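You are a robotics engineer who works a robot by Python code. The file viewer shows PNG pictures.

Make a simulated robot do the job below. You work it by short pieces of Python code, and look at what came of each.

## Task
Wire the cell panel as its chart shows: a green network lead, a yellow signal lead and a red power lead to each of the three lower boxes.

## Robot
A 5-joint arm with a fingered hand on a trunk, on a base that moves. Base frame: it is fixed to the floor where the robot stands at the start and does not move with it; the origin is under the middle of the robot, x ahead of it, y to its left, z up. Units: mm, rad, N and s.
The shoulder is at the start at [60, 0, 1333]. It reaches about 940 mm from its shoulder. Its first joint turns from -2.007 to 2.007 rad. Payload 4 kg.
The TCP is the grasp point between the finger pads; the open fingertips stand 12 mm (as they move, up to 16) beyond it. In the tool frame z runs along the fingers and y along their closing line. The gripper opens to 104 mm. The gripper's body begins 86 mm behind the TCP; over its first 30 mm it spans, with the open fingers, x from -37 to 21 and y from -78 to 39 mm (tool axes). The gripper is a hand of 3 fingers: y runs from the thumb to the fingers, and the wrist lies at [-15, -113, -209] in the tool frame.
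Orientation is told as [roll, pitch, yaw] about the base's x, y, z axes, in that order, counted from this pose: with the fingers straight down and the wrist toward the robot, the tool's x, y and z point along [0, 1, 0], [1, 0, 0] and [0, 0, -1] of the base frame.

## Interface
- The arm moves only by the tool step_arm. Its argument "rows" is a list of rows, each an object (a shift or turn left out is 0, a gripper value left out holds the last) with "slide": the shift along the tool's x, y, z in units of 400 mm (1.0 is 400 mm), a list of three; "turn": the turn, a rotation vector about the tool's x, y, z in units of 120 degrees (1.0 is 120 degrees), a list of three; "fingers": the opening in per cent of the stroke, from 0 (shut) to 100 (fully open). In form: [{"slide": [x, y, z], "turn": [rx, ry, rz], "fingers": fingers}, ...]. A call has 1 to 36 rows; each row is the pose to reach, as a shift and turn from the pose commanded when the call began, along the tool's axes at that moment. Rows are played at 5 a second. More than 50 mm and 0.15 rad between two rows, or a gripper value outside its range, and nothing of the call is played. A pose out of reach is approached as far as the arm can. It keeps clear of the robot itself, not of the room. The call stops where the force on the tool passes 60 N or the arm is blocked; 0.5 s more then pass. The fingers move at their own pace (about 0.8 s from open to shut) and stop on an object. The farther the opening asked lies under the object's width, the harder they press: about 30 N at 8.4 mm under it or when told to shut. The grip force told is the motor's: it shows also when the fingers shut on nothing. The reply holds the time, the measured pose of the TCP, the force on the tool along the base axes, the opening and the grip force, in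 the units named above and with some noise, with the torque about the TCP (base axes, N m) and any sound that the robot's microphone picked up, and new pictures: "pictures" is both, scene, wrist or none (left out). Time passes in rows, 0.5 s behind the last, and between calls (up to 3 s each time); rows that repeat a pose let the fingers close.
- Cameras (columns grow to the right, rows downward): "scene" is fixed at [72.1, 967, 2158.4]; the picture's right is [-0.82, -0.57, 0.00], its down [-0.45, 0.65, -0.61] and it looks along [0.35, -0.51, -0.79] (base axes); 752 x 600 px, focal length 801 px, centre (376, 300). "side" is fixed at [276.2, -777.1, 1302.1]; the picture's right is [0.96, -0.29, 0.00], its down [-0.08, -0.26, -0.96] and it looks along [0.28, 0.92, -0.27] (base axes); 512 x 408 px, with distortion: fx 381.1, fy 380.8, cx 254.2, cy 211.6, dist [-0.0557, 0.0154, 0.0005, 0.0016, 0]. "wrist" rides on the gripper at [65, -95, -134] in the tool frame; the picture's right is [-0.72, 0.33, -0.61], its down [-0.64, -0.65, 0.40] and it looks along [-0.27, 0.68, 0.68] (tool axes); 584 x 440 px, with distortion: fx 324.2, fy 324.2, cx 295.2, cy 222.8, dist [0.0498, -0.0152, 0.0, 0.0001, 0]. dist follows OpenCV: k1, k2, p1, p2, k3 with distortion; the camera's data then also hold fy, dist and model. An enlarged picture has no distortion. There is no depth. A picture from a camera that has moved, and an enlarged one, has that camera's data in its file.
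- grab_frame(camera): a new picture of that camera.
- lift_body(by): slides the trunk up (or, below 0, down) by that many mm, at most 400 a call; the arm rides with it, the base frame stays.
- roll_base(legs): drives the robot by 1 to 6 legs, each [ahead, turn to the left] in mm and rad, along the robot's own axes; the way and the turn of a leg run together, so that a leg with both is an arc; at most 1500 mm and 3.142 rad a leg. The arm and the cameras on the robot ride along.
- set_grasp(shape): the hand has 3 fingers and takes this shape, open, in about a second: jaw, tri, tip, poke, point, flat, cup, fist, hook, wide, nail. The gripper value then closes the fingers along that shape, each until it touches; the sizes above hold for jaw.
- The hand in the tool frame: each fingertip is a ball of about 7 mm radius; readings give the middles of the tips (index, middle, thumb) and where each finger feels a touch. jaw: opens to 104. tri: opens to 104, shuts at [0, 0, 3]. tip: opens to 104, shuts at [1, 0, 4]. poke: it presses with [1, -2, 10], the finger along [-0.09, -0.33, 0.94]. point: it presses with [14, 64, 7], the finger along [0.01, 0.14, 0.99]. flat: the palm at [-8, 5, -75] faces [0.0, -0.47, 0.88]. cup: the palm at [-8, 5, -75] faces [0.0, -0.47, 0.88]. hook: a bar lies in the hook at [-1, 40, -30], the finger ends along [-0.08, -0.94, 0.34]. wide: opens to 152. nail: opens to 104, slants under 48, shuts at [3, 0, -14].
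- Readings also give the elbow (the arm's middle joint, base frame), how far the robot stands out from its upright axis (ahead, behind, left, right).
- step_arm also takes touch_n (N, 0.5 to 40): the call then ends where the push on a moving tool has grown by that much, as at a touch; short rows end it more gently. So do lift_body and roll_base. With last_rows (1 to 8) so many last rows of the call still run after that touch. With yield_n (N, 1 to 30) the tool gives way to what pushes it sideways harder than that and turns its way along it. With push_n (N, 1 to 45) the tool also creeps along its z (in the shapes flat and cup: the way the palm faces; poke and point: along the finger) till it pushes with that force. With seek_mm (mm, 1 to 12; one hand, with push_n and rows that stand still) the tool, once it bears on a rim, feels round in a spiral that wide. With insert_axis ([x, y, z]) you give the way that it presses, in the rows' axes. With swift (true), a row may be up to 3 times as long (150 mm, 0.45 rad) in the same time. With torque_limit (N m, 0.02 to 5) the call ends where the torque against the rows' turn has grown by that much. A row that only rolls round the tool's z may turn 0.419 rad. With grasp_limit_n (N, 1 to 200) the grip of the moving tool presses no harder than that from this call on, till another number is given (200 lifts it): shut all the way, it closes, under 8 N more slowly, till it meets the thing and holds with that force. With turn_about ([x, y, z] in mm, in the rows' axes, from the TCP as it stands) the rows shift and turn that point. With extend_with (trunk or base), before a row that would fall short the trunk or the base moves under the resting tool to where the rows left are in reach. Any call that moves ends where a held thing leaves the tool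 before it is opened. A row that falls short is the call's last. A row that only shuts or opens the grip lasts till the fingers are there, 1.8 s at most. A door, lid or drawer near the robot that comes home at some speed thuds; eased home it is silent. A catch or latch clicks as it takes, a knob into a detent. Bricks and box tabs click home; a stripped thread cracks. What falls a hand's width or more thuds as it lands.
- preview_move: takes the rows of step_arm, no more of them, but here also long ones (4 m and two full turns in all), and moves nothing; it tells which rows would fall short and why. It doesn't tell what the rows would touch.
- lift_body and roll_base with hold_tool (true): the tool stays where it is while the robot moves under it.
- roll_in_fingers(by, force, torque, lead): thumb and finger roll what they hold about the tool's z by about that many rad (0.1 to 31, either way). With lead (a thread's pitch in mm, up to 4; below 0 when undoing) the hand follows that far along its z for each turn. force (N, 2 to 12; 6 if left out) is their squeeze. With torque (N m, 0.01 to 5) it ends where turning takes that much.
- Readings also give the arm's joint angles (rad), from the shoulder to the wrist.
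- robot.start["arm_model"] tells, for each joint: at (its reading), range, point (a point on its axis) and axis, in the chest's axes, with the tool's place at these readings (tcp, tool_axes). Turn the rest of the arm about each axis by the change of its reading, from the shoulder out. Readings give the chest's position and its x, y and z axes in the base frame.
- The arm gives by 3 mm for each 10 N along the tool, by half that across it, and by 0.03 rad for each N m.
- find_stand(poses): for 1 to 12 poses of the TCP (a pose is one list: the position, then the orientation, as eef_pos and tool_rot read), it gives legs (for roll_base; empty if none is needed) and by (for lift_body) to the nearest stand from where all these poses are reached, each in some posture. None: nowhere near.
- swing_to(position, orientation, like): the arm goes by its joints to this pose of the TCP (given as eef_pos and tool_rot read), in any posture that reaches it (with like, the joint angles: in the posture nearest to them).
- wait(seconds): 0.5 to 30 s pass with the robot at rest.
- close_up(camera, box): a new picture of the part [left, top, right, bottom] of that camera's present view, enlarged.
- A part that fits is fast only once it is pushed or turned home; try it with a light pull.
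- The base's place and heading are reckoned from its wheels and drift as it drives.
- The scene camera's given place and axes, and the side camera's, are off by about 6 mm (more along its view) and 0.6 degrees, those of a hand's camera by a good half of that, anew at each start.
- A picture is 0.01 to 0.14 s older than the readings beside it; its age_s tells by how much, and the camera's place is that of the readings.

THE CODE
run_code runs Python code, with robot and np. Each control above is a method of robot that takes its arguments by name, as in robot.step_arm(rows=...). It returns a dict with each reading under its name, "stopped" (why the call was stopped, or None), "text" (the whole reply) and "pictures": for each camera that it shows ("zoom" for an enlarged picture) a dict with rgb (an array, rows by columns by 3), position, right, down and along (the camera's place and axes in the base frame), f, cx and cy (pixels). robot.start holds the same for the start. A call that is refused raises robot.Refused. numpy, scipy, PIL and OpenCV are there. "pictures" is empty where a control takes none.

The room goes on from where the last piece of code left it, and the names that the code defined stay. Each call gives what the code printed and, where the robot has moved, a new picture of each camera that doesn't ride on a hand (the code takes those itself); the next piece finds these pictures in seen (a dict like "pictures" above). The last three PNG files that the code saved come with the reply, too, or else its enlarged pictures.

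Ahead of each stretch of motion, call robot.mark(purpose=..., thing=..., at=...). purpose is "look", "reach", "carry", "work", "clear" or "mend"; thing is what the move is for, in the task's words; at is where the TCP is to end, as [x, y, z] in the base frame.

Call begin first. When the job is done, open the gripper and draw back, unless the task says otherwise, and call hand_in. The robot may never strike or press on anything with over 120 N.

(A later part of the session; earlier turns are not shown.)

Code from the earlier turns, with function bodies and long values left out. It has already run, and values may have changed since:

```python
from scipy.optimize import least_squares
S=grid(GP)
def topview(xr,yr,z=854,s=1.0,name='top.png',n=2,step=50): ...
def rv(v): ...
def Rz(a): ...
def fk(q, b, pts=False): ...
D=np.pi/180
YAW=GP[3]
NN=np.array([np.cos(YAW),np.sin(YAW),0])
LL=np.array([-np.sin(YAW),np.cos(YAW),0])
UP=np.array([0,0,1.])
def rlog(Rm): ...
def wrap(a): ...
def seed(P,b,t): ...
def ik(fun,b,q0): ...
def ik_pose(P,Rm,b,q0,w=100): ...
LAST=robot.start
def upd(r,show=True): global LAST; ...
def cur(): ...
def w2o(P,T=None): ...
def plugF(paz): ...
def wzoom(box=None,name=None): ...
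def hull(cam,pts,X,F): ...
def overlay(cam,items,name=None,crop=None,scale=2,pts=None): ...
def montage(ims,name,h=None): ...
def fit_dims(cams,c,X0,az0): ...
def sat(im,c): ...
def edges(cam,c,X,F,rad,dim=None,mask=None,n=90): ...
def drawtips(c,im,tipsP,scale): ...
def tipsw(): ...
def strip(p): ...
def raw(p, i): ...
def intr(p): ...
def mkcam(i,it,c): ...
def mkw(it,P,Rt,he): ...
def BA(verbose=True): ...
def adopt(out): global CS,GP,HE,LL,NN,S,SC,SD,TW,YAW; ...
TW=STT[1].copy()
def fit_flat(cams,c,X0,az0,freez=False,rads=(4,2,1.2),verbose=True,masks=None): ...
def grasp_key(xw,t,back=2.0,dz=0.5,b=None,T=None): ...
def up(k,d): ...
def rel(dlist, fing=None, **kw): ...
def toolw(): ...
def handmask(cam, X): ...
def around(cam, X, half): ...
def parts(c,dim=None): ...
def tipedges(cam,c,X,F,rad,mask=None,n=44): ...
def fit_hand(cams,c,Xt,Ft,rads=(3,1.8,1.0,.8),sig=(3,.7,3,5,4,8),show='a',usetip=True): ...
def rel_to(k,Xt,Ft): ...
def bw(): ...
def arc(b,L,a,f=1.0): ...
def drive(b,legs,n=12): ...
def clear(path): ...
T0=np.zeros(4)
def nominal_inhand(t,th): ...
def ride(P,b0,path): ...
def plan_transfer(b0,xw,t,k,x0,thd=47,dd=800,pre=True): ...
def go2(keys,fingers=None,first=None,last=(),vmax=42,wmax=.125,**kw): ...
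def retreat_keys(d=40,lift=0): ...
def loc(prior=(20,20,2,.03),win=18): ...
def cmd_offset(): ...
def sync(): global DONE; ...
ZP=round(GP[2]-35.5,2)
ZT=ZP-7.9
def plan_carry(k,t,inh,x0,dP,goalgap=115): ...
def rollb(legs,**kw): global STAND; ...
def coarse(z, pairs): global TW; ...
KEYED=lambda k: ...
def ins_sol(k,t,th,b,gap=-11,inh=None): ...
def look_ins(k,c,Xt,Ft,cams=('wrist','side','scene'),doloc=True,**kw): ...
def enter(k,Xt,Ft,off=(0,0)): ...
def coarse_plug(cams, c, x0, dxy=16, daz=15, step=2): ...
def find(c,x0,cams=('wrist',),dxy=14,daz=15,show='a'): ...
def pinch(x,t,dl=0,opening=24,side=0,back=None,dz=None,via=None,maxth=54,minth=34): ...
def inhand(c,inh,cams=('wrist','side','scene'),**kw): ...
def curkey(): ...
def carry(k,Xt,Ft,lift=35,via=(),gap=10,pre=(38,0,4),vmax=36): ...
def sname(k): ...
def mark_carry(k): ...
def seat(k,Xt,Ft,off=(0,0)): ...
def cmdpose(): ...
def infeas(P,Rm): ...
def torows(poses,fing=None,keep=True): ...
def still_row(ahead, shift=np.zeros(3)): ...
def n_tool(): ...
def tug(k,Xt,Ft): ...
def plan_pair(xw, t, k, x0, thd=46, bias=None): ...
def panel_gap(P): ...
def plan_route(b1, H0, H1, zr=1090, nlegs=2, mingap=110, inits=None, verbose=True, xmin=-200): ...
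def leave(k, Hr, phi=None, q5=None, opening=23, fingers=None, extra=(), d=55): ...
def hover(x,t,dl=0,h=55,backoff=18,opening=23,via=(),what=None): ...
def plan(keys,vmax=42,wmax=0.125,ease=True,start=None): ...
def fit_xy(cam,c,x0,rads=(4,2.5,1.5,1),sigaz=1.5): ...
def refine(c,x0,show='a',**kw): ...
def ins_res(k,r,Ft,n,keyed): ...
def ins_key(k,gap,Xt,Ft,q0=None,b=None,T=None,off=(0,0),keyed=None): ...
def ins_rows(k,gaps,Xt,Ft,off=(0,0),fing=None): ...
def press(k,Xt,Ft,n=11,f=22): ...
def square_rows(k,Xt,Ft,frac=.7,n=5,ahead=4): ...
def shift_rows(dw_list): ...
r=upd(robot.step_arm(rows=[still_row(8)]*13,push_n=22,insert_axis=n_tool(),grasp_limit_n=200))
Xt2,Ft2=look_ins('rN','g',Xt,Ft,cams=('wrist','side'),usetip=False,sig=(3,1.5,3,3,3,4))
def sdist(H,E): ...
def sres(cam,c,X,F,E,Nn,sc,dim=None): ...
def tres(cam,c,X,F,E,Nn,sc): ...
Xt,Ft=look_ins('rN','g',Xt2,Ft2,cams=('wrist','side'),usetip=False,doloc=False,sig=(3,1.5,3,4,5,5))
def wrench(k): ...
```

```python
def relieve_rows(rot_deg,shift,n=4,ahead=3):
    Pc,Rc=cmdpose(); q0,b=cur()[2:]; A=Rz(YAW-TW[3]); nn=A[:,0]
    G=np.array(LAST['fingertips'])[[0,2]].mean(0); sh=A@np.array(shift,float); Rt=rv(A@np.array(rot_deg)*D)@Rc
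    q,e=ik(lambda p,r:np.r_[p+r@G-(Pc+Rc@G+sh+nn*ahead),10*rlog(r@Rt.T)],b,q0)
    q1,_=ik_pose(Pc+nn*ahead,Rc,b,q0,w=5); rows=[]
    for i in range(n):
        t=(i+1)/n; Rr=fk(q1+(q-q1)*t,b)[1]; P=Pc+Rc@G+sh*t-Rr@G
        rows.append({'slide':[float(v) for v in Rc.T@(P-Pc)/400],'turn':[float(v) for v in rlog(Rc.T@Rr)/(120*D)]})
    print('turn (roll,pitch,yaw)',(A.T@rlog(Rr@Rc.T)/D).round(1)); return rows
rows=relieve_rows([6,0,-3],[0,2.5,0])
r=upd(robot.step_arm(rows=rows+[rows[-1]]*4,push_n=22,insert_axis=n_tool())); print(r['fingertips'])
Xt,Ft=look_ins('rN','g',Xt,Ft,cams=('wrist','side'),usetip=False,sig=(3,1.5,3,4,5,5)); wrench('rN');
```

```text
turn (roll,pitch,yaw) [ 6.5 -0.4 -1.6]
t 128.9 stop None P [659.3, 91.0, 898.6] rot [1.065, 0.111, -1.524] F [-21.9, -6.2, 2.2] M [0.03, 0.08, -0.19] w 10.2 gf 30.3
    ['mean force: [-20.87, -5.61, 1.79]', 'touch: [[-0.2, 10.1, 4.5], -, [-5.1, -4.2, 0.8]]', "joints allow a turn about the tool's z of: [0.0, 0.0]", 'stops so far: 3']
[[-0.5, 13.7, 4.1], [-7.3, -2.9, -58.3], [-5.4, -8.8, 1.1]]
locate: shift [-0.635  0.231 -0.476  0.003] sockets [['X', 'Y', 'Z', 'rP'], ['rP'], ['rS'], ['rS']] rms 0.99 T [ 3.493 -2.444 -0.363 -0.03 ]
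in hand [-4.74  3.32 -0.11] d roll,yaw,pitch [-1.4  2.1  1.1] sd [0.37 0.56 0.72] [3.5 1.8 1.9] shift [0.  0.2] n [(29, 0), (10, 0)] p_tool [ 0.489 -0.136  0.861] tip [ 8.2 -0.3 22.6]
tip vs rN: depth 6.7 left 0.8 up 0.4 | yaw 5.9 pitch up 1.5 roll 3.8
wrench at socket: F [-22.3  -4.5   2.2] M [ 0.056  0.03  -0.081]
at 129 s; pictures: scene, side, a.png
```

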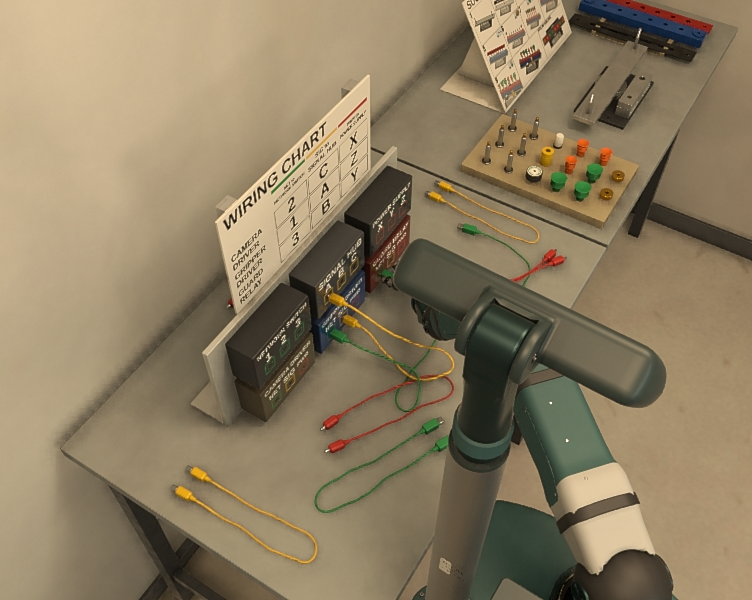

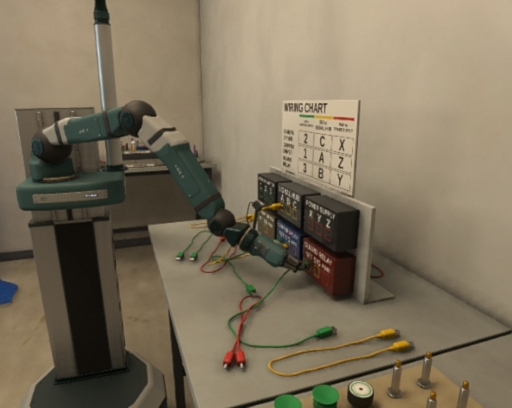

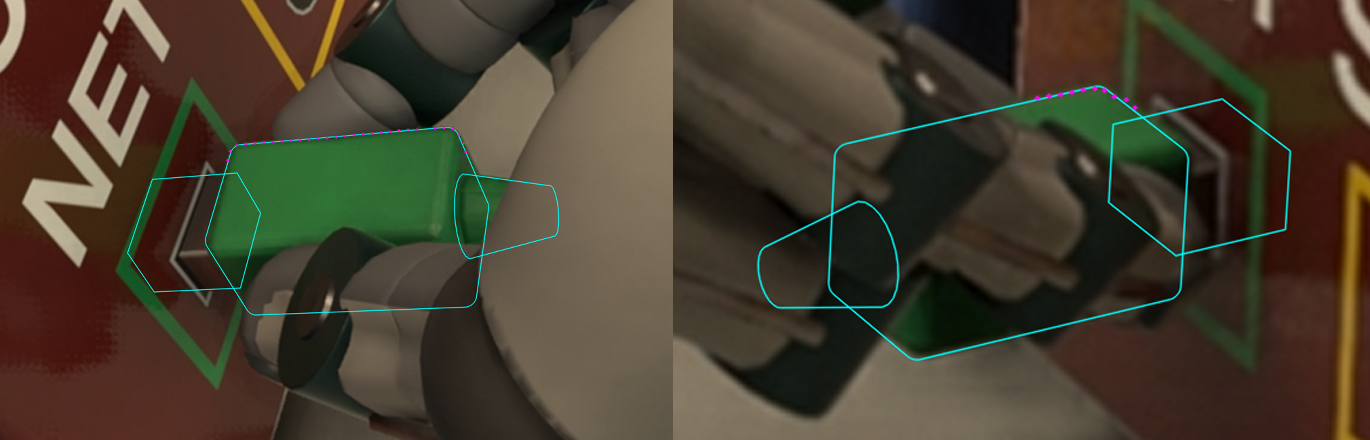

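```python
robot.mark(purpose='mend',thing='unload the wedged green plug and pinch it afresh',at=[float(v) for v in w2o(S['rN']-24*NN)])
Pm,Rm=cur()[:2]; Pc,Rc=cmdpose(); dv=Rz(TW[3]-YAW)@(Pm-Pc); print(dv)
rows=relieve_rows([-6,0,2],dv+[-2.5,-1.0,0],n=4,ahead=0)
r=upd(robot.step_arm(rows=rows)); print(r['fingertips']); wrench('rN')
r=upd(robot.step_arm(rows=[still_row(0)]*3,grasp_limit_n=1.0)); print(r['fingertips']); wrench('rN')
Pw,Rw=toolw(); Fg=Rw.T@Rz(YAW); Xg=Rw.T@(S['rN']-NN*(26.4-6.5)-Pw)
Xt,Ft=look_ins('rN','g',Xg,Fg,cams=('wrist','side'),usetip=False,sig=(3,1.5,3,4,5,5))
```

```text
[-9.65  -4.036  1.959]
turn (roll,pitch,yaw) [-6.2  0.2  1.3]
t 130.2 stop None P [655.5, 90.7, 898.6] rot [1.062, 0.007, -1.491] F [0.7, 1.8, -1.2] M [0.11, 0.04, -0.01] w 9.8 gf 30.3
    ['touch: [[-0.7, 9.4, 4.1], -, [-1.2, -4.8, 2.1]]', "joints allow a turn about the tool's z of: [0.0, 0.0]", 'stops so far: 3']
[[0.9, 13.8, 3.2], [-7.3, -2.9, -58.3], [-3.7, -10.4, 1.8]]
wrench at socket: F [ 0.8  1.7 -1.2] M [ 0.105  0.006 -0.052]
t 131.3 stop None P [656.9, 90.2, 899.3] rot [1.066, 0.004, -1.49] F [-0.1, -1.4, -1.5] M [0.01, 0.0, 0.02] w 13.1 gf 1.7
    ['mean force: [-1.49, -0.09, -2.13]', 'touch: [[-0.4, 8.6, 3.6], -, [-3.1, -6.3, 3.4]]', "joints allow a turn about the tool's z of: [0.0, 0.0]", 'stops so far: 3']
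[[-0.5, 13.8, 4.2], [-7.8, -3.0, -56.1], [-2.8, -12.9, 2.2]]
wrench at socket: F [-0.2 -1.4 -1.5] M [ 0.016 -0.036  0.051]
locate: shift [ 1.106 -0.252 -0.32  -0.004] sockets [['X', 'Y', 'Z', 'rP'], ['rP'], [], []] rms 0.48 T [ 4.019 -0.676 -0.683 -0.034]
in hand [-3.9   1.29  1.44] d roll,yaw,pitch [-0.8  5.2 -0.5] sd [0.33 0.48 0.57] [2.8 1.  1. ] shift [0.1 0.1] n [(30, 0), (9, 0)] p_tool [ 0.488 -0.088  0.868] tip [ 9.  -1.  24.4]
tip vs rN: depth 6.9 left 0.7 up 0.6 | yaw 5.0 pitch up 0.5 roll -0.8
at 131 s; pictures: scene, side, a.png
```

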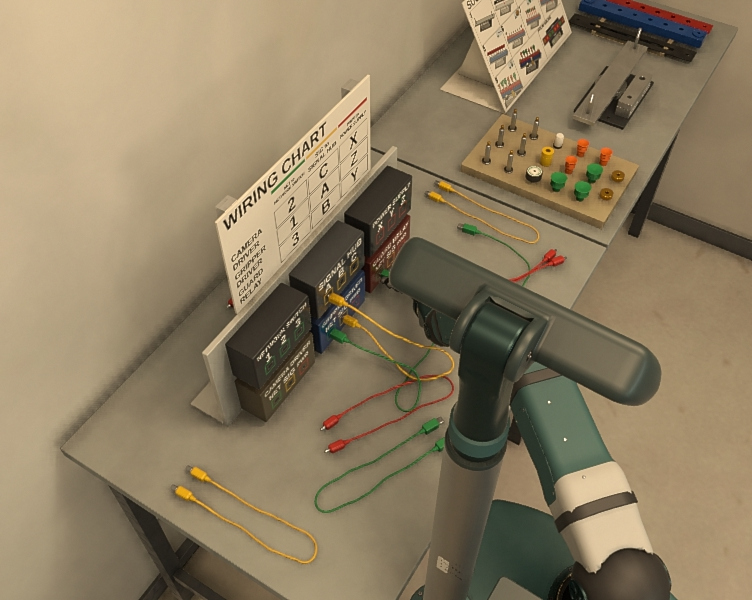

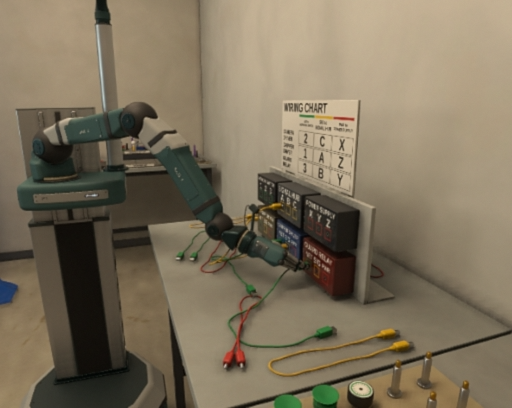

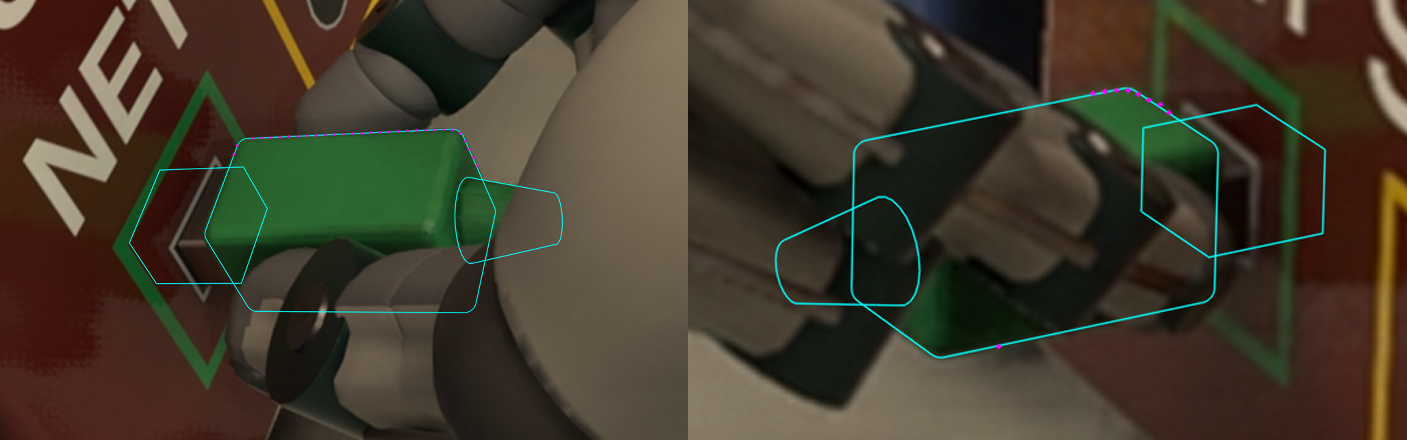

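```python
Pw,Rw=toolw(); G=Pw+Rw@np.array([0.6,-0.3,2.6]); tgt=S['rN']-NN*(26.4-6.9+3.5)
dv=Rz(-YAW)@(tgt-G)+[0,0.4,0.3]; print(dv, cmdpose()[0]-cur()[0])
rows=relieve_rows([4.5,0,-2],dv,n=3,ahead=0)
rows=[dict(still_row(0),fingers=21.)]+rows+[rows[-1]]
r=upd(robot.step_arm(rows=rows,grasp_limit_n=200)); print(r['fingertips']); 
loc(prior=(4,4,2,.004),win=8); Pw,Rw=toolw()
cams=[around(cm,S['rN']-NN*15,36) for cm in('wrist','side')]
X=S['rN']-NN*19.5; montage([drawtips(cm,overlay(cm,[('g',X,Rz(YAW))],scale=1.3),tipsw(),1.3) for cm in cams],'a')
print((tipsw()-X)@Rz(YAW))
```

```text
[-6.758  0.47  -3.466] [-0.139  0.061 -0.909]
turn (roll,pitch,yaw) [ 4.6 -0.  -1.8]
t 133.2 stop None P [649.6, 90.9, 896.1] rot [1.066, 0.081, -1.523] F [0.1, 0.7, 0.1] M [-0.03, 0.05, 0.0] w 20.9 gf 0.0
    ["joints allow a turn about the tool's z of: [0.0, 0.0]", 'stops so far: 3']
[[0.3, 19.1, 4.9], [-8.8, -2.8, -46.8], [-2.1, -18.5, 3.4]]
locate: shift [ 0.272 -1.525 -0.113  0.001] sockets [['X', 'Y', 'Z', 'rP'], ['rP'], ['rS'], ['rS']] rms 0.25 T [ 4.434 -2.715 -0.795 -0.033]
[[ -2.423 -19.544  -2.461]
 [-51.387   2.502  16.294]
 [ -3.678  18.104  -0.789]]
at 133 s; pictures: scene, side, a.png
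```

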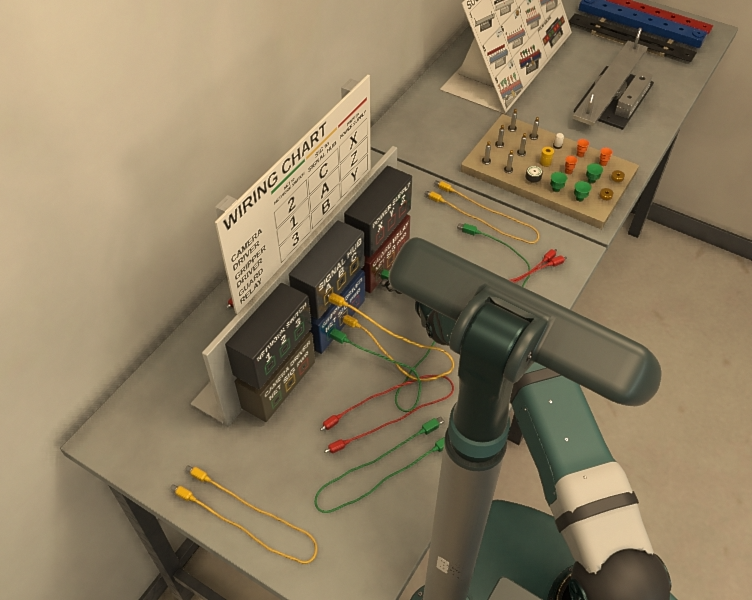

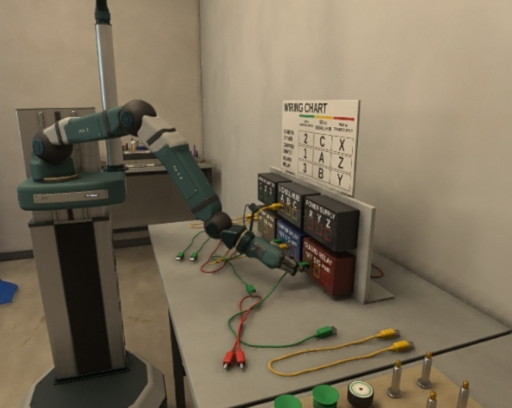

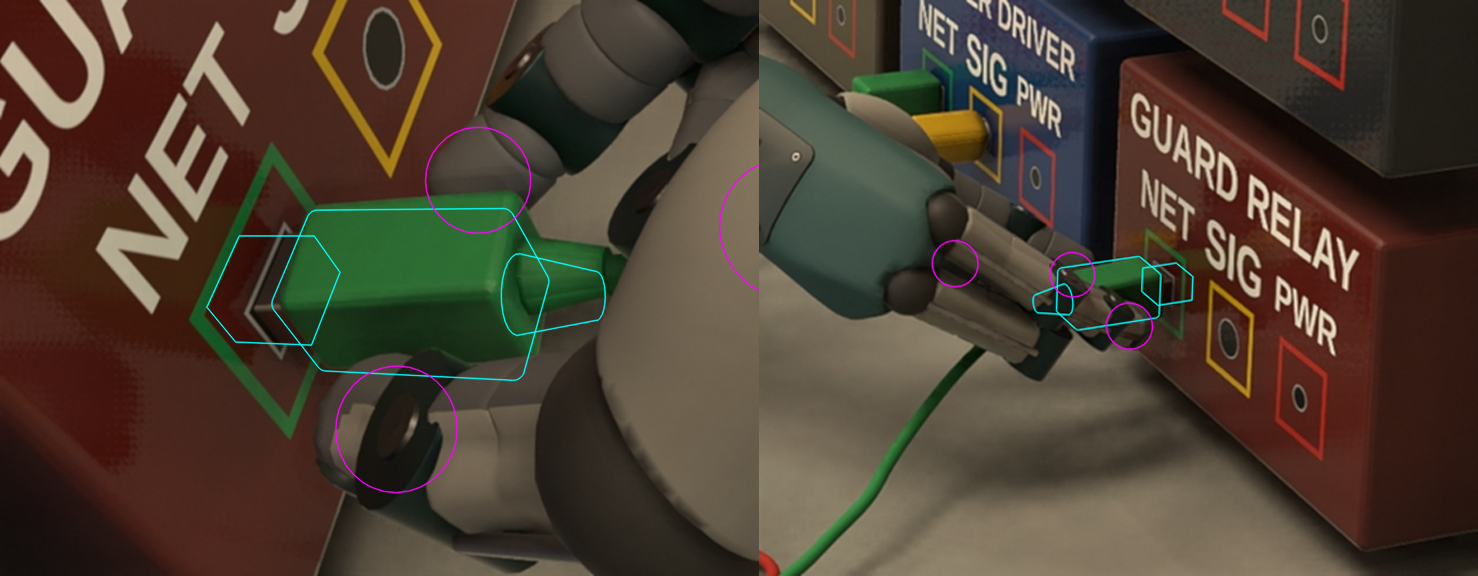

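```python
rows=shift_rows([LL*1.2+UP*.4]); rows=[rows[0],dict(rows[0],fingers=0.),rows[0],rows[0]]
r=upd(robot.step_arm(rows=rows)); print(r['fingertips']); wrench('rN')
Pw,Rw=toolw(); Fg=Rw.T@Rz(YAW); Xg=Rw.T@(S['rN']-NN*(26.4-6.5)-Pw)
Xt,Ft=look_ins('rN','g',Xg,Fg,cams=('wrist','side'),usetip=False,sig=(3,1.5,3,4,5,5))
```

```text
t 135.4 stop None P [650.6, 91.1, 896.6] rot [1.066, 0.079, -1.523] F [1.2, -1.0, 0.0] M [-0.02, -0.01, -0.05] w 10.3 gf 29.9
    ['mean force: [0.88, -0.69, 0.13]', 'touch: [[0.3, 8.7, 3.6], -, [-0.2, -7.1, 1.6]]', "joints allow a turn about the tool's z of: [0.0, 0.0]", 'stops so far: 3']
[[-0.2, 13.0, 4.0], [-9.5, -4.5, -55.6], [0.0, -10.9, 1.8]]
wrench at socket: F [ 1.1 -1.1  0. ] M [-0.019 -0.006 -0.019]
locate: shift [-1.471  0.164  0.247  0.001] sockets [['X', 'Y', 'Z', 'rP'], ['rP'], ['rS'], ['rS']] rms 0.22 T [ 3.153 -3.235 -0.549 -0.032]
in hand [1.25 0.69 6.3 ] d roll,yaw,pitch [ 0.8  2.8 -1. ] sd [0.27 0.41 0.55] [1.7 0.6 0.7] shift [0.2 0.1] n [(34, 0), (28, 0)] p_tool [ 0.491 -0.081  0.867] tip [14.2 -1.5 29.2]
tip vs rN: depth 6.4 left 0.5 up 0.4 | yaw 2.8 pitch up 1.0 roll 0.8
at 135 s; pictures: scene, side, a.png
```

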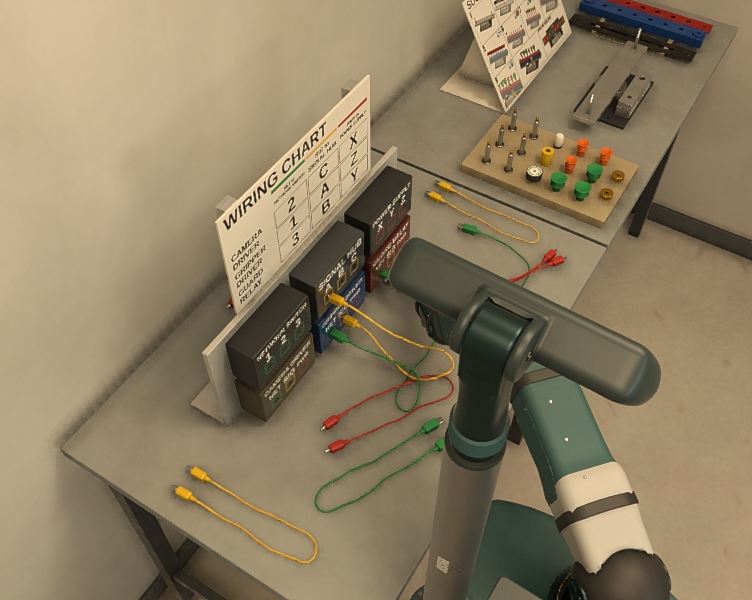

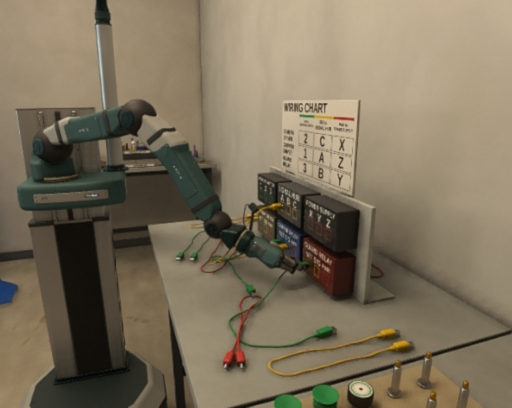

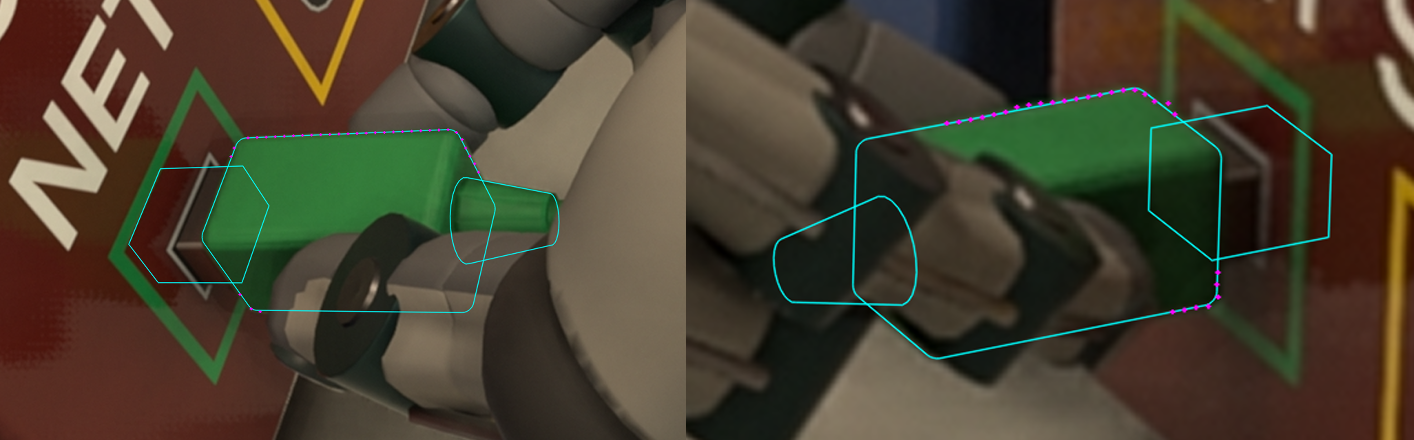

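```python
robot.mark(purpose='work',thing='press the green plug home in the guard relay NET socket and check it with a light pull',at=[float(v) for v in w2o(S['rN']-18*NN)])
sh=Rz(-TW[3])@(LL*1.5)
rows=[still_row(7,sh*.5)]+[still_row(7,sh)]*9
r=upd(robot.step_arm(rows=rows,push_n=25,insert_axis=n_tool())); print(r['fingertips']); wrench('rN')
Xt,Ft=look_ins('rN','g',Xt-Ft[:,0]*1.5,Ft,cams=('wrist','side'),usetip=False,sig=(3,1.5,3,4,5,5))
```

```text
t 137.5 stop None P [655.9, 90.7, 895.9] rot [1.061, 0.086, -1.517] F [-24.9, -1.3, 2.6] M [-0.03, 0.05, -0.15] w 10.6 gf 29.9
    ['mean force: [-20.44, -2.18, 2.35]', 'touch: [[-0.1, 9.5, 3.3], -, [-1.0, -6.2, 1.7]]', "joints allow a turn about the tool's z of: [0.0, 0.0]", 'heard: snap', 'stops so far: 3']
[[-0.2, 13.0, 4.0], [-9.1, -2.4, -58.5], [-2.4, -8.8, 1.6]]
wrench at socket: F [-24.9   0.7   2.6] M [-0.029  0.083 -0.189]
locate: shift [1.275 1.298 1.36  0.001] sockets [['X', 'Y', 'Z', 'rP'], ['rP'], ['rS'], ['rS']] rms 0.41 T [ 4.643 -2.722  0.811 -0.03 ]
in hand [-0.32  1.44  4.54] d roll,yaw,pitch [-1.2  0.  -0.3] sd [0.27 0.42 0.55] [1.7 0.7 0.8] shift [0.1 0. ] n [(34, 0), (23, 0)] p_tool [ 0.495 -0.082  0.865] tip [12.7 -0.7 27.4]
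tip vs rN: depth 10.8 left 0.6 up 0.4 | yaw 3.3 pitch up 1.0 roll -0.0
at 138 s; pictures: scene, side, a.png
```

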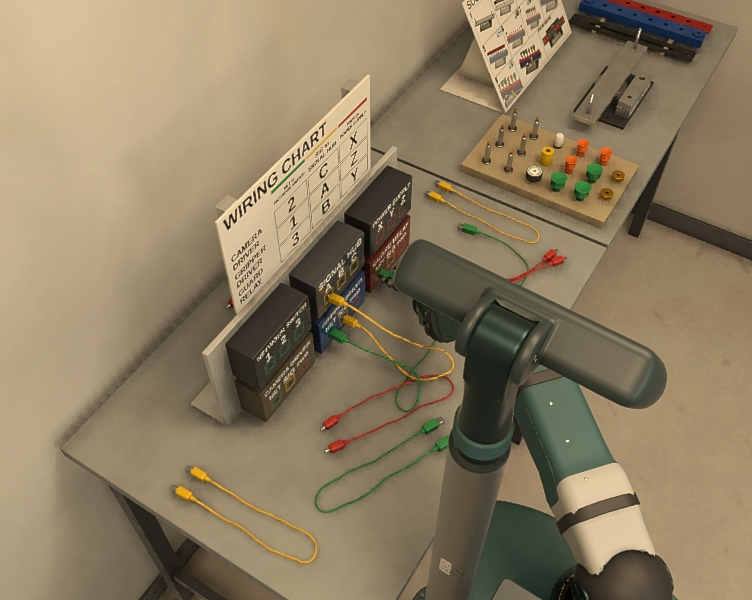

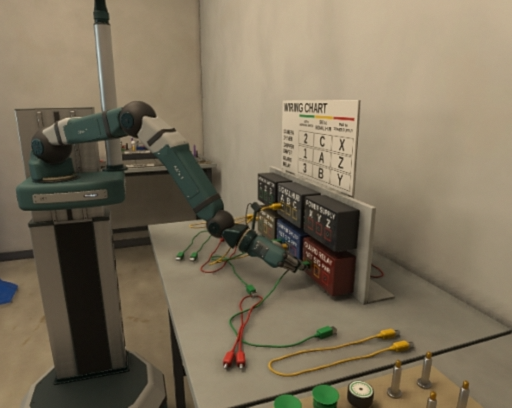

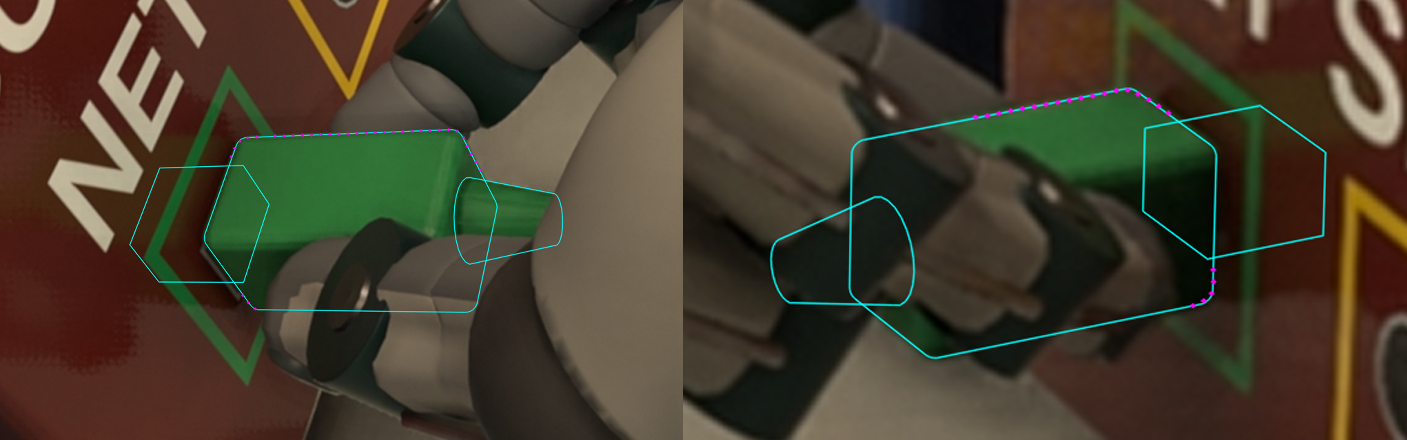

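```python
f,v=tug('rN',Xt,Ft)
SEATED=['gS','gN','A','rN']
HS=[((0.5,-13,2.5),9),((1,-21,-14),11),((1,-30,-42),13),((0,-42,-62),17),((0,-55,-85),24),
    ((0.5,13,3),8),((2,24,-9),9),((5,32,-33),10),((8,35,-56),10),((10,35,-79),11),
    ((-13,35,-31),11),((-11,19,-32),9),((-10,4,-35),10),((-14,36,-55),10),((-16,36,-79),11),
    ((-5,10,-100),28),((-8,-25,-115),32),((-12,-55,-138),36),((-15,-75,-160),38),((-15,-113,-209),42),
    ((72,-107,-144),23),((45,-95,-155),11),((25,-88,-160),12)]
HP=np.array([h[0] for h in HS],float); HR=np.array([h[1] for h in HS],float)
def boxd(P,lo,hi): return np.linalg.norm(np.maximum(np.maximum(lo-P,P-hi),0),axis=1)
def hand_clear(q,b,own=None,verbose=True):
    Pt,Rt,J=fk(q,b,True); P=Pt+HP@Rt.T; R_=HR
    fa=np.array([J[3]+(J[2]-J[3])*t for t in(.15,.3,.5,.75,1)]); P=np.r_[P,fa]; R_=np.r_[R_,[48]*5]
    L=(P-S['gS'])@Rz(YAW); out={}
    out['table']=P[:,2]-ZT-R_
    out['boxes']=boxd(L,np.array([0,-265,-45]),np.array([70,265,168]))-R_
    out['plate']=boxd(L,np.array([65,-300,-45]),np.array([85,300,186]))-R_
    out['chart']=boxd(L,np.array([68,-212,186]),np.array([100,212,420]))-R_
    out['wall']=305-L[:,0]-R_
    for k in SEATED:
        if k==own: continue
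        c=(S[k]-S['gS'])@Rz(YAW); out[k]=np.minimum(boxd(L,c+[-31,-8,-8],c+[0,8,8]),boxd(L,c+[-65,-3,-7],c+[-31,3,3]))-R_
    res={k:(round(float(v.min())),int(v.argmin())) for k,v in out.items() if v.min()<25}
    return res
R1a=find('r',np.array([570,395,ZP,72*D]),('scene',),show='a'); R1b=find('r',np.array([532,428,ZP,62*D]),('scene',),show=None)
_=topview((280,780),(-380,720),z=853,s=1.2,n=3,name='b.png')
for y in(160,190,220,250,280):
    b=np.array([25,y,-1.551,bw()[3]]); kg,th,e,qg=grasp_key(R1a,'B',b=b,T=T0); ki,qi,e2,ro=ins_sol('cP','B',th,b)
    print(y,'th',round(th/D,1),'roll',round(ro/D),qi,round(e2,2),hand_clear(qi,b),'R1b th',round(grasp_key(R1b,'B',b=b,T=T0)[1]/D,1))
```

```text
tug: pull 7.3 stop None ['mean force: [2.73, -1.79, 0.41]']
tip vs rN: depth 7.2 left 0.5 up -0.6 | yaw 3.2 pitch up 1.0 roll -0.3
r [569.358 394.235 858.62 ] az 74.8 med 0.02 rms 0.08 [70]
   score 0.9 moved [-0.6 -0.8]
r [530.985 427.753 858.62 ] az 61.7 med 0.03 rms 0.08 [71]
   score 0.92 moved [-1.  -0.2]
160 th 37.1 roll 53 [-1.894  0.921  1.643  0.05   2.336] 0.0 {'table': (17, 10), 'boxes': (10, 0), 'gN': (6, 9), 'A': (24, 16)} R1b th 64.7
190 th 35.0 roll 50 [-1.846  0.903  1.658  0.089  2.249] 0.0 {'table': (20, 10), 'boxes': (10, 0), 'gN': (10, 9), 'A': (21, 16)} R1b th 66.5
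220 th 31.4 roll 47 [-1.796  0.891  1.649  0.164  2.141] 0.0 {'table': (23, 10), 'boxes': (10, 0), 'gN': (15, 8), 'A': (16, 16)} R1b th 69.6
250 th 28.1 roll 44 [-1.746  0.883  1.635  0.234  2.041] 0.0 {'boxes': (10, 0), 'gN': (14, 8), 'A': (13, 16)} R1b th 60.9
280 th 24.9 roll 42 [-1.695  0.881  1.616  0.3    1.947] 0.0 {'boxes': (8, 20), 'gN': (15, 8), 'A': (11, 16)} R1b th 52.0
at 139 s; pictures: scene, side, a.png, b.png
```

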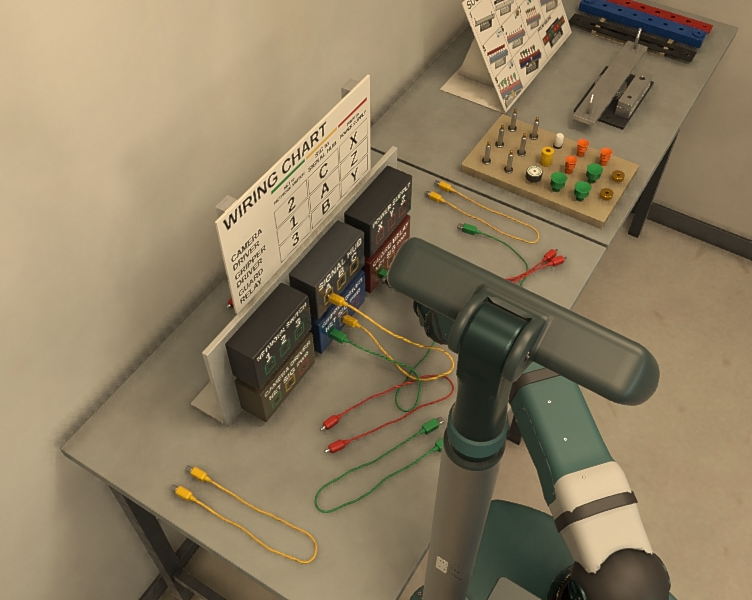

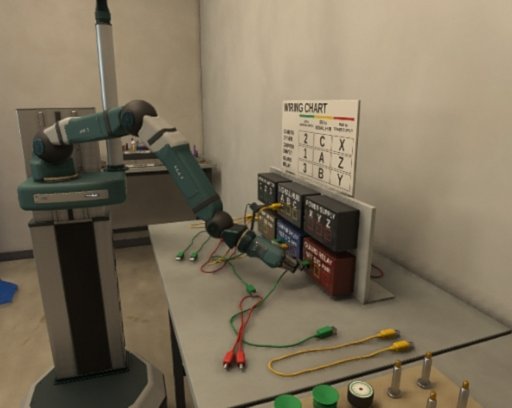

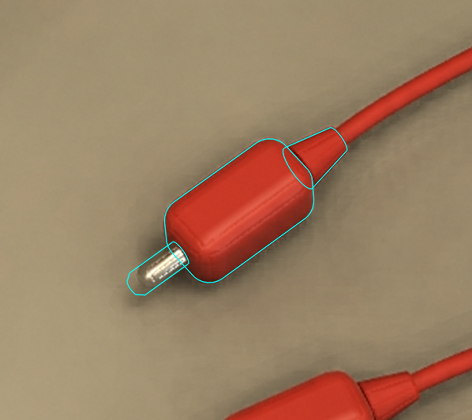

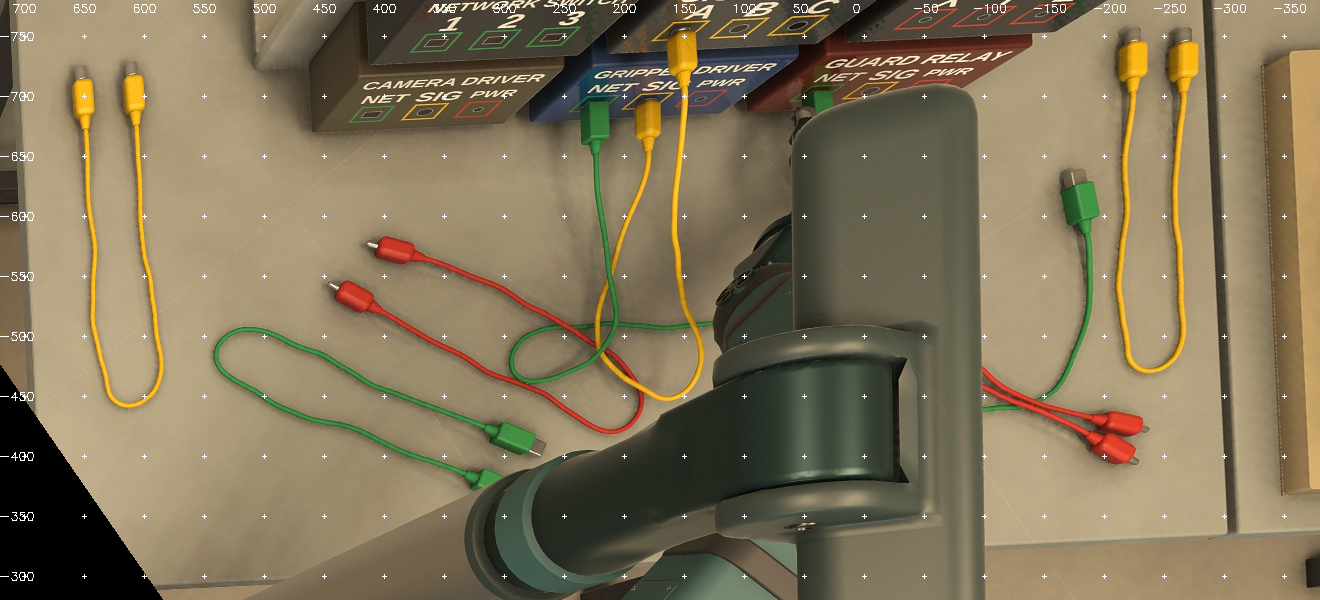

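```python
def tug(k,Xt,Ft):
    Pc,Rc=cmdpose(); Pm=cur()[0]; dv=Rz(TW[3])@(Pm-Pc); tot=dv-NN*3.0
    rows=shift_rows([tot*.45,tot*.85,tot,tot,tot])
    r=upd(robot.step_arm(rows=rows),False)
    f=np.array(r['mean force'] if 'mean force' in r else r['force'])@(Rz(-TW[3])@NN); f=max(f,np.array(r['force'])@(Rz(-TW[3])@NN))
    print('tug: pull',f.round(1),'F',r['force'],'stop',r['stopped'],[l for l in r['text'].split('\n') if l.startswith(('heard','mean','out of'))]); return f,rel_to(k,Xt,Ft)
def ik_pick(P,paz,t,b,q0=None):
    wv=np.array([-np.sin(paz),np.cos(paz),0])*(1 if t=='A' else -1)
    if q0 is None: q0=seed(P,b,t); q0[1:]=[1.0,1.4,-.3,{'A':-1.05,'B':1.05}[t]]
    q,e=ik(lambda p,r:np.r_[p-P,200*(r[:,1]-wv)],b,q0)
    r=fk(q,b)[1]; pv=np.array([np.cos(paz),np.sin(paz),0])
    return q,e,np.arctan2(r[:,2]@pv,-r[2,2])
cz=bw()[3]
def ev(x):
    b1=np.r_[x[:3],cz]; kg,th,e,qg=grasp_key(R1a,'B',b=b1,T=T0); p2=drive(b1,[x[3:]]); b2=p2[-1]
    ki,qi,e2,ro=ins_sol('cP','B',th,b2); kg2,th2,e3,qg2=grasp_key(R1b,'B',b=b2,T=T0)
    return b1,p2,th,th2,qg,qg2,qi,ro,ride(R1a[:3]+[-25,0,0],b1,p2),e+e2+e3
def f(x):
    b1,p2,th,th2,qg,qg2,qi,ro,hp,e=ev(x)
    return np.r_[(th/D-47)/2,(th2/D-46)/2,max(0,70-clear(p2))/3,max(0,abs(qg[0])-1.75)*50,max(0,abs(qg2[0])-1.8)*50,max(0,abs(qi[0])-1.75)*50,(hp[-1]-[545,370,0])[:2]/30,x[3]/600,e,(x[0]-0)/150]
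x=least_squares(f,[20,80,-1.1,-180,-.3],x_scale=[100,100,.2,100,.2],diff_step=1e-3,max_nfev=40).x
b1,p2,th,th2,qg,qg2,qi,ro,hp,e=ev(x); legA=x[3:]
print(b1,legA,p2[-1],th/D,th2/D,qg,qg2,qi,ro/D,hp[::4].round(),e,clear(p2),sep='\n'); print(hand_clear(qg,b1),hand_clear(qi,p2[-1]),hand_clear(qg2,p2[-1]))
kx=ins_sol('X','B',th2,p2[-1]); print('X',kx[1],kx[3]/D,hand_clear(kx[1],p2[-1]))
print(bw())
```

```text
[   3.321  101.563   -1.039 1183.1  ]
[-194.52    -0.354]
[ -63.884  283.024   -1.393 1183.1  ]
46.98713928054385
46.01126523958502
[-1.545  1.029  1.853 -0.735  1.059]
[-1.661  1.005  1.915 -0.761  1.045]
[-1.53   1.01   1.504  0.001  2.254]
51.54107513146512
[[544. 394. 859.]
 [546. 386. 859.]
 [546. 378. 859.]
 [545. 370. 859.]]
2.828423762155926e-12
202.48308168271848
{'table': (0, 0)} {'table': (14, 10), 'boxes': (10, 0), 'gN': (11, 9)} {'table': (0, 0)}
X [-1.131  0.835  1.43   0.229  1.748] 34.386394089706485 {'boxes': (10, 0)}
[  23.078  577.386   -1.55  1183.1  ]
at 139 s; pictures: none, as the robot has not moved
```

```python
def plan_route(b1,H0,H1,zr=1090,nlegs=2,mingap=110,inits=None,verbose=True,xmin=-200,pre=(),minclear=60,rmin=480):
    b0=bw(); best=None; pre=np.array(pre,float).reshape(-1,2); bs=drive(b0,pre)[-1]
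    def ev(x):
        legs=np.r_[pre,x[2:].reshape(-1,2)]; p=drive(b0,legs,8); hp=ride(np.array([x[0],x[1],zr]),b0,p); return legs,p,hp
    def f(x):
        legs,p,hp=ev(x); sh=b0[:2]+60*np.array([np.cos(b0[2]),np.sin(b0[2])]); d=x[:2]-sh; rad=np.hypot(*d); j=wrap(np.arctan2(d[1],d[0])-b0[2])
        Lh=np.linalg.norm(np.diff(hp,axis=0),axis=1).sum()+np.linalg.norm(hp[0,:2]-H0[:2])+np.linalg.norm(hp[-1,:2]-H1[:2])
        return np.r_[(p[-1,:2]-b1[:2])/2,wrap(p[-1,2]-b1[2])*40,max(0,minclear-clear(p[8*len(pre)+1:]))/2,max(0,mingap-panel_gap(hp).min())/4,max(0,rad-760)/10,max(0,rmin-rad)/5,max(0,abs(j)-1.75)*30,np.sqrt(Lh/150),np.sqrt(abs(legs[:,0]).sum()/300+abs(legs[:,1]).sum()*2+.01),max(0,xmin-p[:,0].min())/30]
    dv=b1[:2]-bs[:2]; L=np.hypot(*dv); dirn=np.arctan2(dv[1],dv[0])
    if inits is None:
        inits=[]
        for sg in(1,-1):
            h=dirn if sg>0 else dirn+np.pi; a1=wrap(h-bs[2]); a2=wrap(b1[2]-h)
            if nlegs==1: inits.append([sg*L,wrap(b1[2]-bs[2])])
            elif nlegs==2:
                for fr in(.15,.5,.85): inits.append([sg*L*fr,a1*1.3,sg*L*(1-fr),wrap(b1[2]-bs[2])-a1*1.3])
            else: inits.append([0,a1,sg*L,0,0,a2])
    for ini in inits:
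        s=least_squares(f,np.r_[H0[0]-80,H0[1],ini],x_scale=[100,100]+[100,.2]*nlegs,max_nfev=120)
        if best is None or s.cost<best.cost: best=s
    legs,p,hp=ev(best.x)
    if verbose: print('legs',legs.round(3).tolist(),'cost',round(best.cost,1),'end err',(p[-1]-b1)[:3],'clear',clear(p).round(),'xmin',p[:,0].min().round(),'gap',panel_gap(hp).min().round(),'\nhand',hp[::4,:2].round().tolist())
    return legs,hp[0],p
legs,Hr,p=plan_route(b1,toolw()[0],R1a[:3]+[-20,-15,0],pre=[[70,0]],mingap=130)
```

```text
legs [[70.0, 0.0], [406.714, -0.145], [0.0, 0.655]] cost 6.4 end err [ 0.11   0.028 -0.001] clear 33.0 xmin 3.0 gap 130.0 
hand [[535.0, 436.0], [536.0, 401.0], [536.0, 366.0], [522.0, 126.0], [489.0, -112.0], [532.0, 55.0], [519.0, 228.0]]
at 139 s; pictures: none, as the robot has not moved
```

```python
k0=curkey(); r=leave('rN',Hr,phi=2.3,q5=1.06,extra=[np.r_[w2o([535,120,1055]),2.1,1.2]])
robot.mark(purpose='reach',thing='left red power lead, first plug',at=[float(v) for v in w2o(R1a[:3])])
r=rollb(legs); wzoom(None,'a');
```

```text
t 143.7 stop None P [517.3, 452.3, 1089.5] rot [0.71, 0.109, -0.977] F [0.1, 0.1, 0.1] M [0.01, -0.01, 0.0] w 25.0 gf 0.1
    ["joints allow a turn about the tool's z of: [0.0, 0.0]", 'stops so far: 3']
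t 148.6 stop None P [512.5, 227.4, 1089.9] rot [0.709, 0.109, -0.495] F [0.8, 0.0, 0.7] M [0.01, -0.01, 0.0] w 25.0 gf 0.1
    ['stops so far: 3']
planned [   2.606  102.019   -1.04  1181.9  ] got [   2.538   95.888   -1.066 1183.9  ] err [-0.067 -6.131 -0.026  2.   ]
at 149 s; pictures: scene, side, a.png
```

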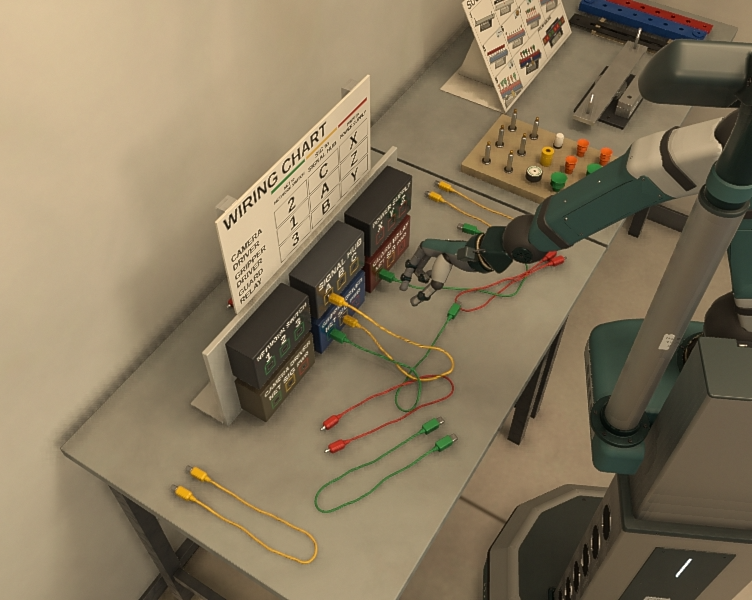

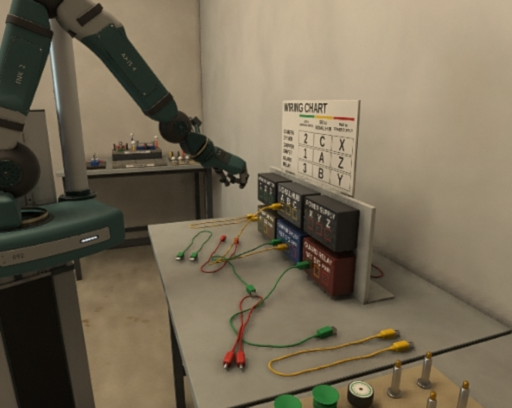

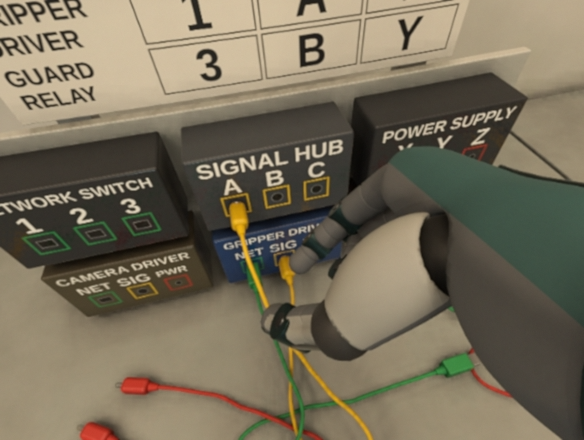

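```python
def hover(x,t,dl=0,h=52,backoff=16,opening=23,via=(),what=None,lat=None):
    kg,th,e,qg=grasp_key(x+[0,0,0,dl*D],t,dz=2); print('theta',round(th/D,1),'q',qg,round(e,2)); assert 36<th/D<56
    lat=(14 if t=='B' else 0) if lat is None else lat; a=x[3]-TW[3]
    kpre=up(kg,np.r_[-backoff*plugF(a)[:2]+lat*plugF(a+np.pi/2)[:2],h])
    if what: robot.mark(purpose='reach',thing=what,at=[float(v) for v in kg[:3]])
    P0=cur()[0]; ks=list(via); Pl=ks[-1][:3] if ks else P0
    if Pl[2]-kpre[2]>60: ks.append(up(kpre,np.r_[(Pl-kpre[:3])[:2]*.2,(Pl[2]-kpre[2])*.45]))
    poses,qs=plan(ks+[kpre],44,.13); r=None
    while poses:
        part,poses=poses[:36],poses[36:]; r=upd(robot.step_arm(rows=torows(part,opening,keep=False)),False)
        if r['stopped'] or 'out of reach' in r['text']: print(r['text']); break
    return r
loc(prior=(25,25,2,.03),win=20); print(bw())
r=hover(R1a,'B',opening=22)
loc(prior=(5,5,2,.008),win=10); ra=refine('r',R1a); wzoom(None,'b');
```

```text
locate: shift [-2.465  4.534 -0.275 -0.   ] sockets [['1', '2', '3', 'B', 'C'], ['B', 'C'], ['1', '2', '3', 'cN', 'cS', 'cP'], []] rms 0.26 T [ 2.13   1.907  0.536 -0.031]
[   0.047  100.517   -1.066 1183.9  ]
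theta 46.9 q [-1.571  1.033  1.835 -0.72   1.057] 0.0
locate: shift [ 0.84   0.15   0.116 -0.002] sockets [['1', '2', 'cN', 'cS'], ['2', '3', 'cS'], ['cN'], []] rms 0.17 T [ 2.389  2.786  0.652 -0.032]
wrist fit: d [-0.8 -0.3] az 74.9 sd [0.29 0.19] n 10
at 151 s; pictures: scene, side, a.png, b.png
```

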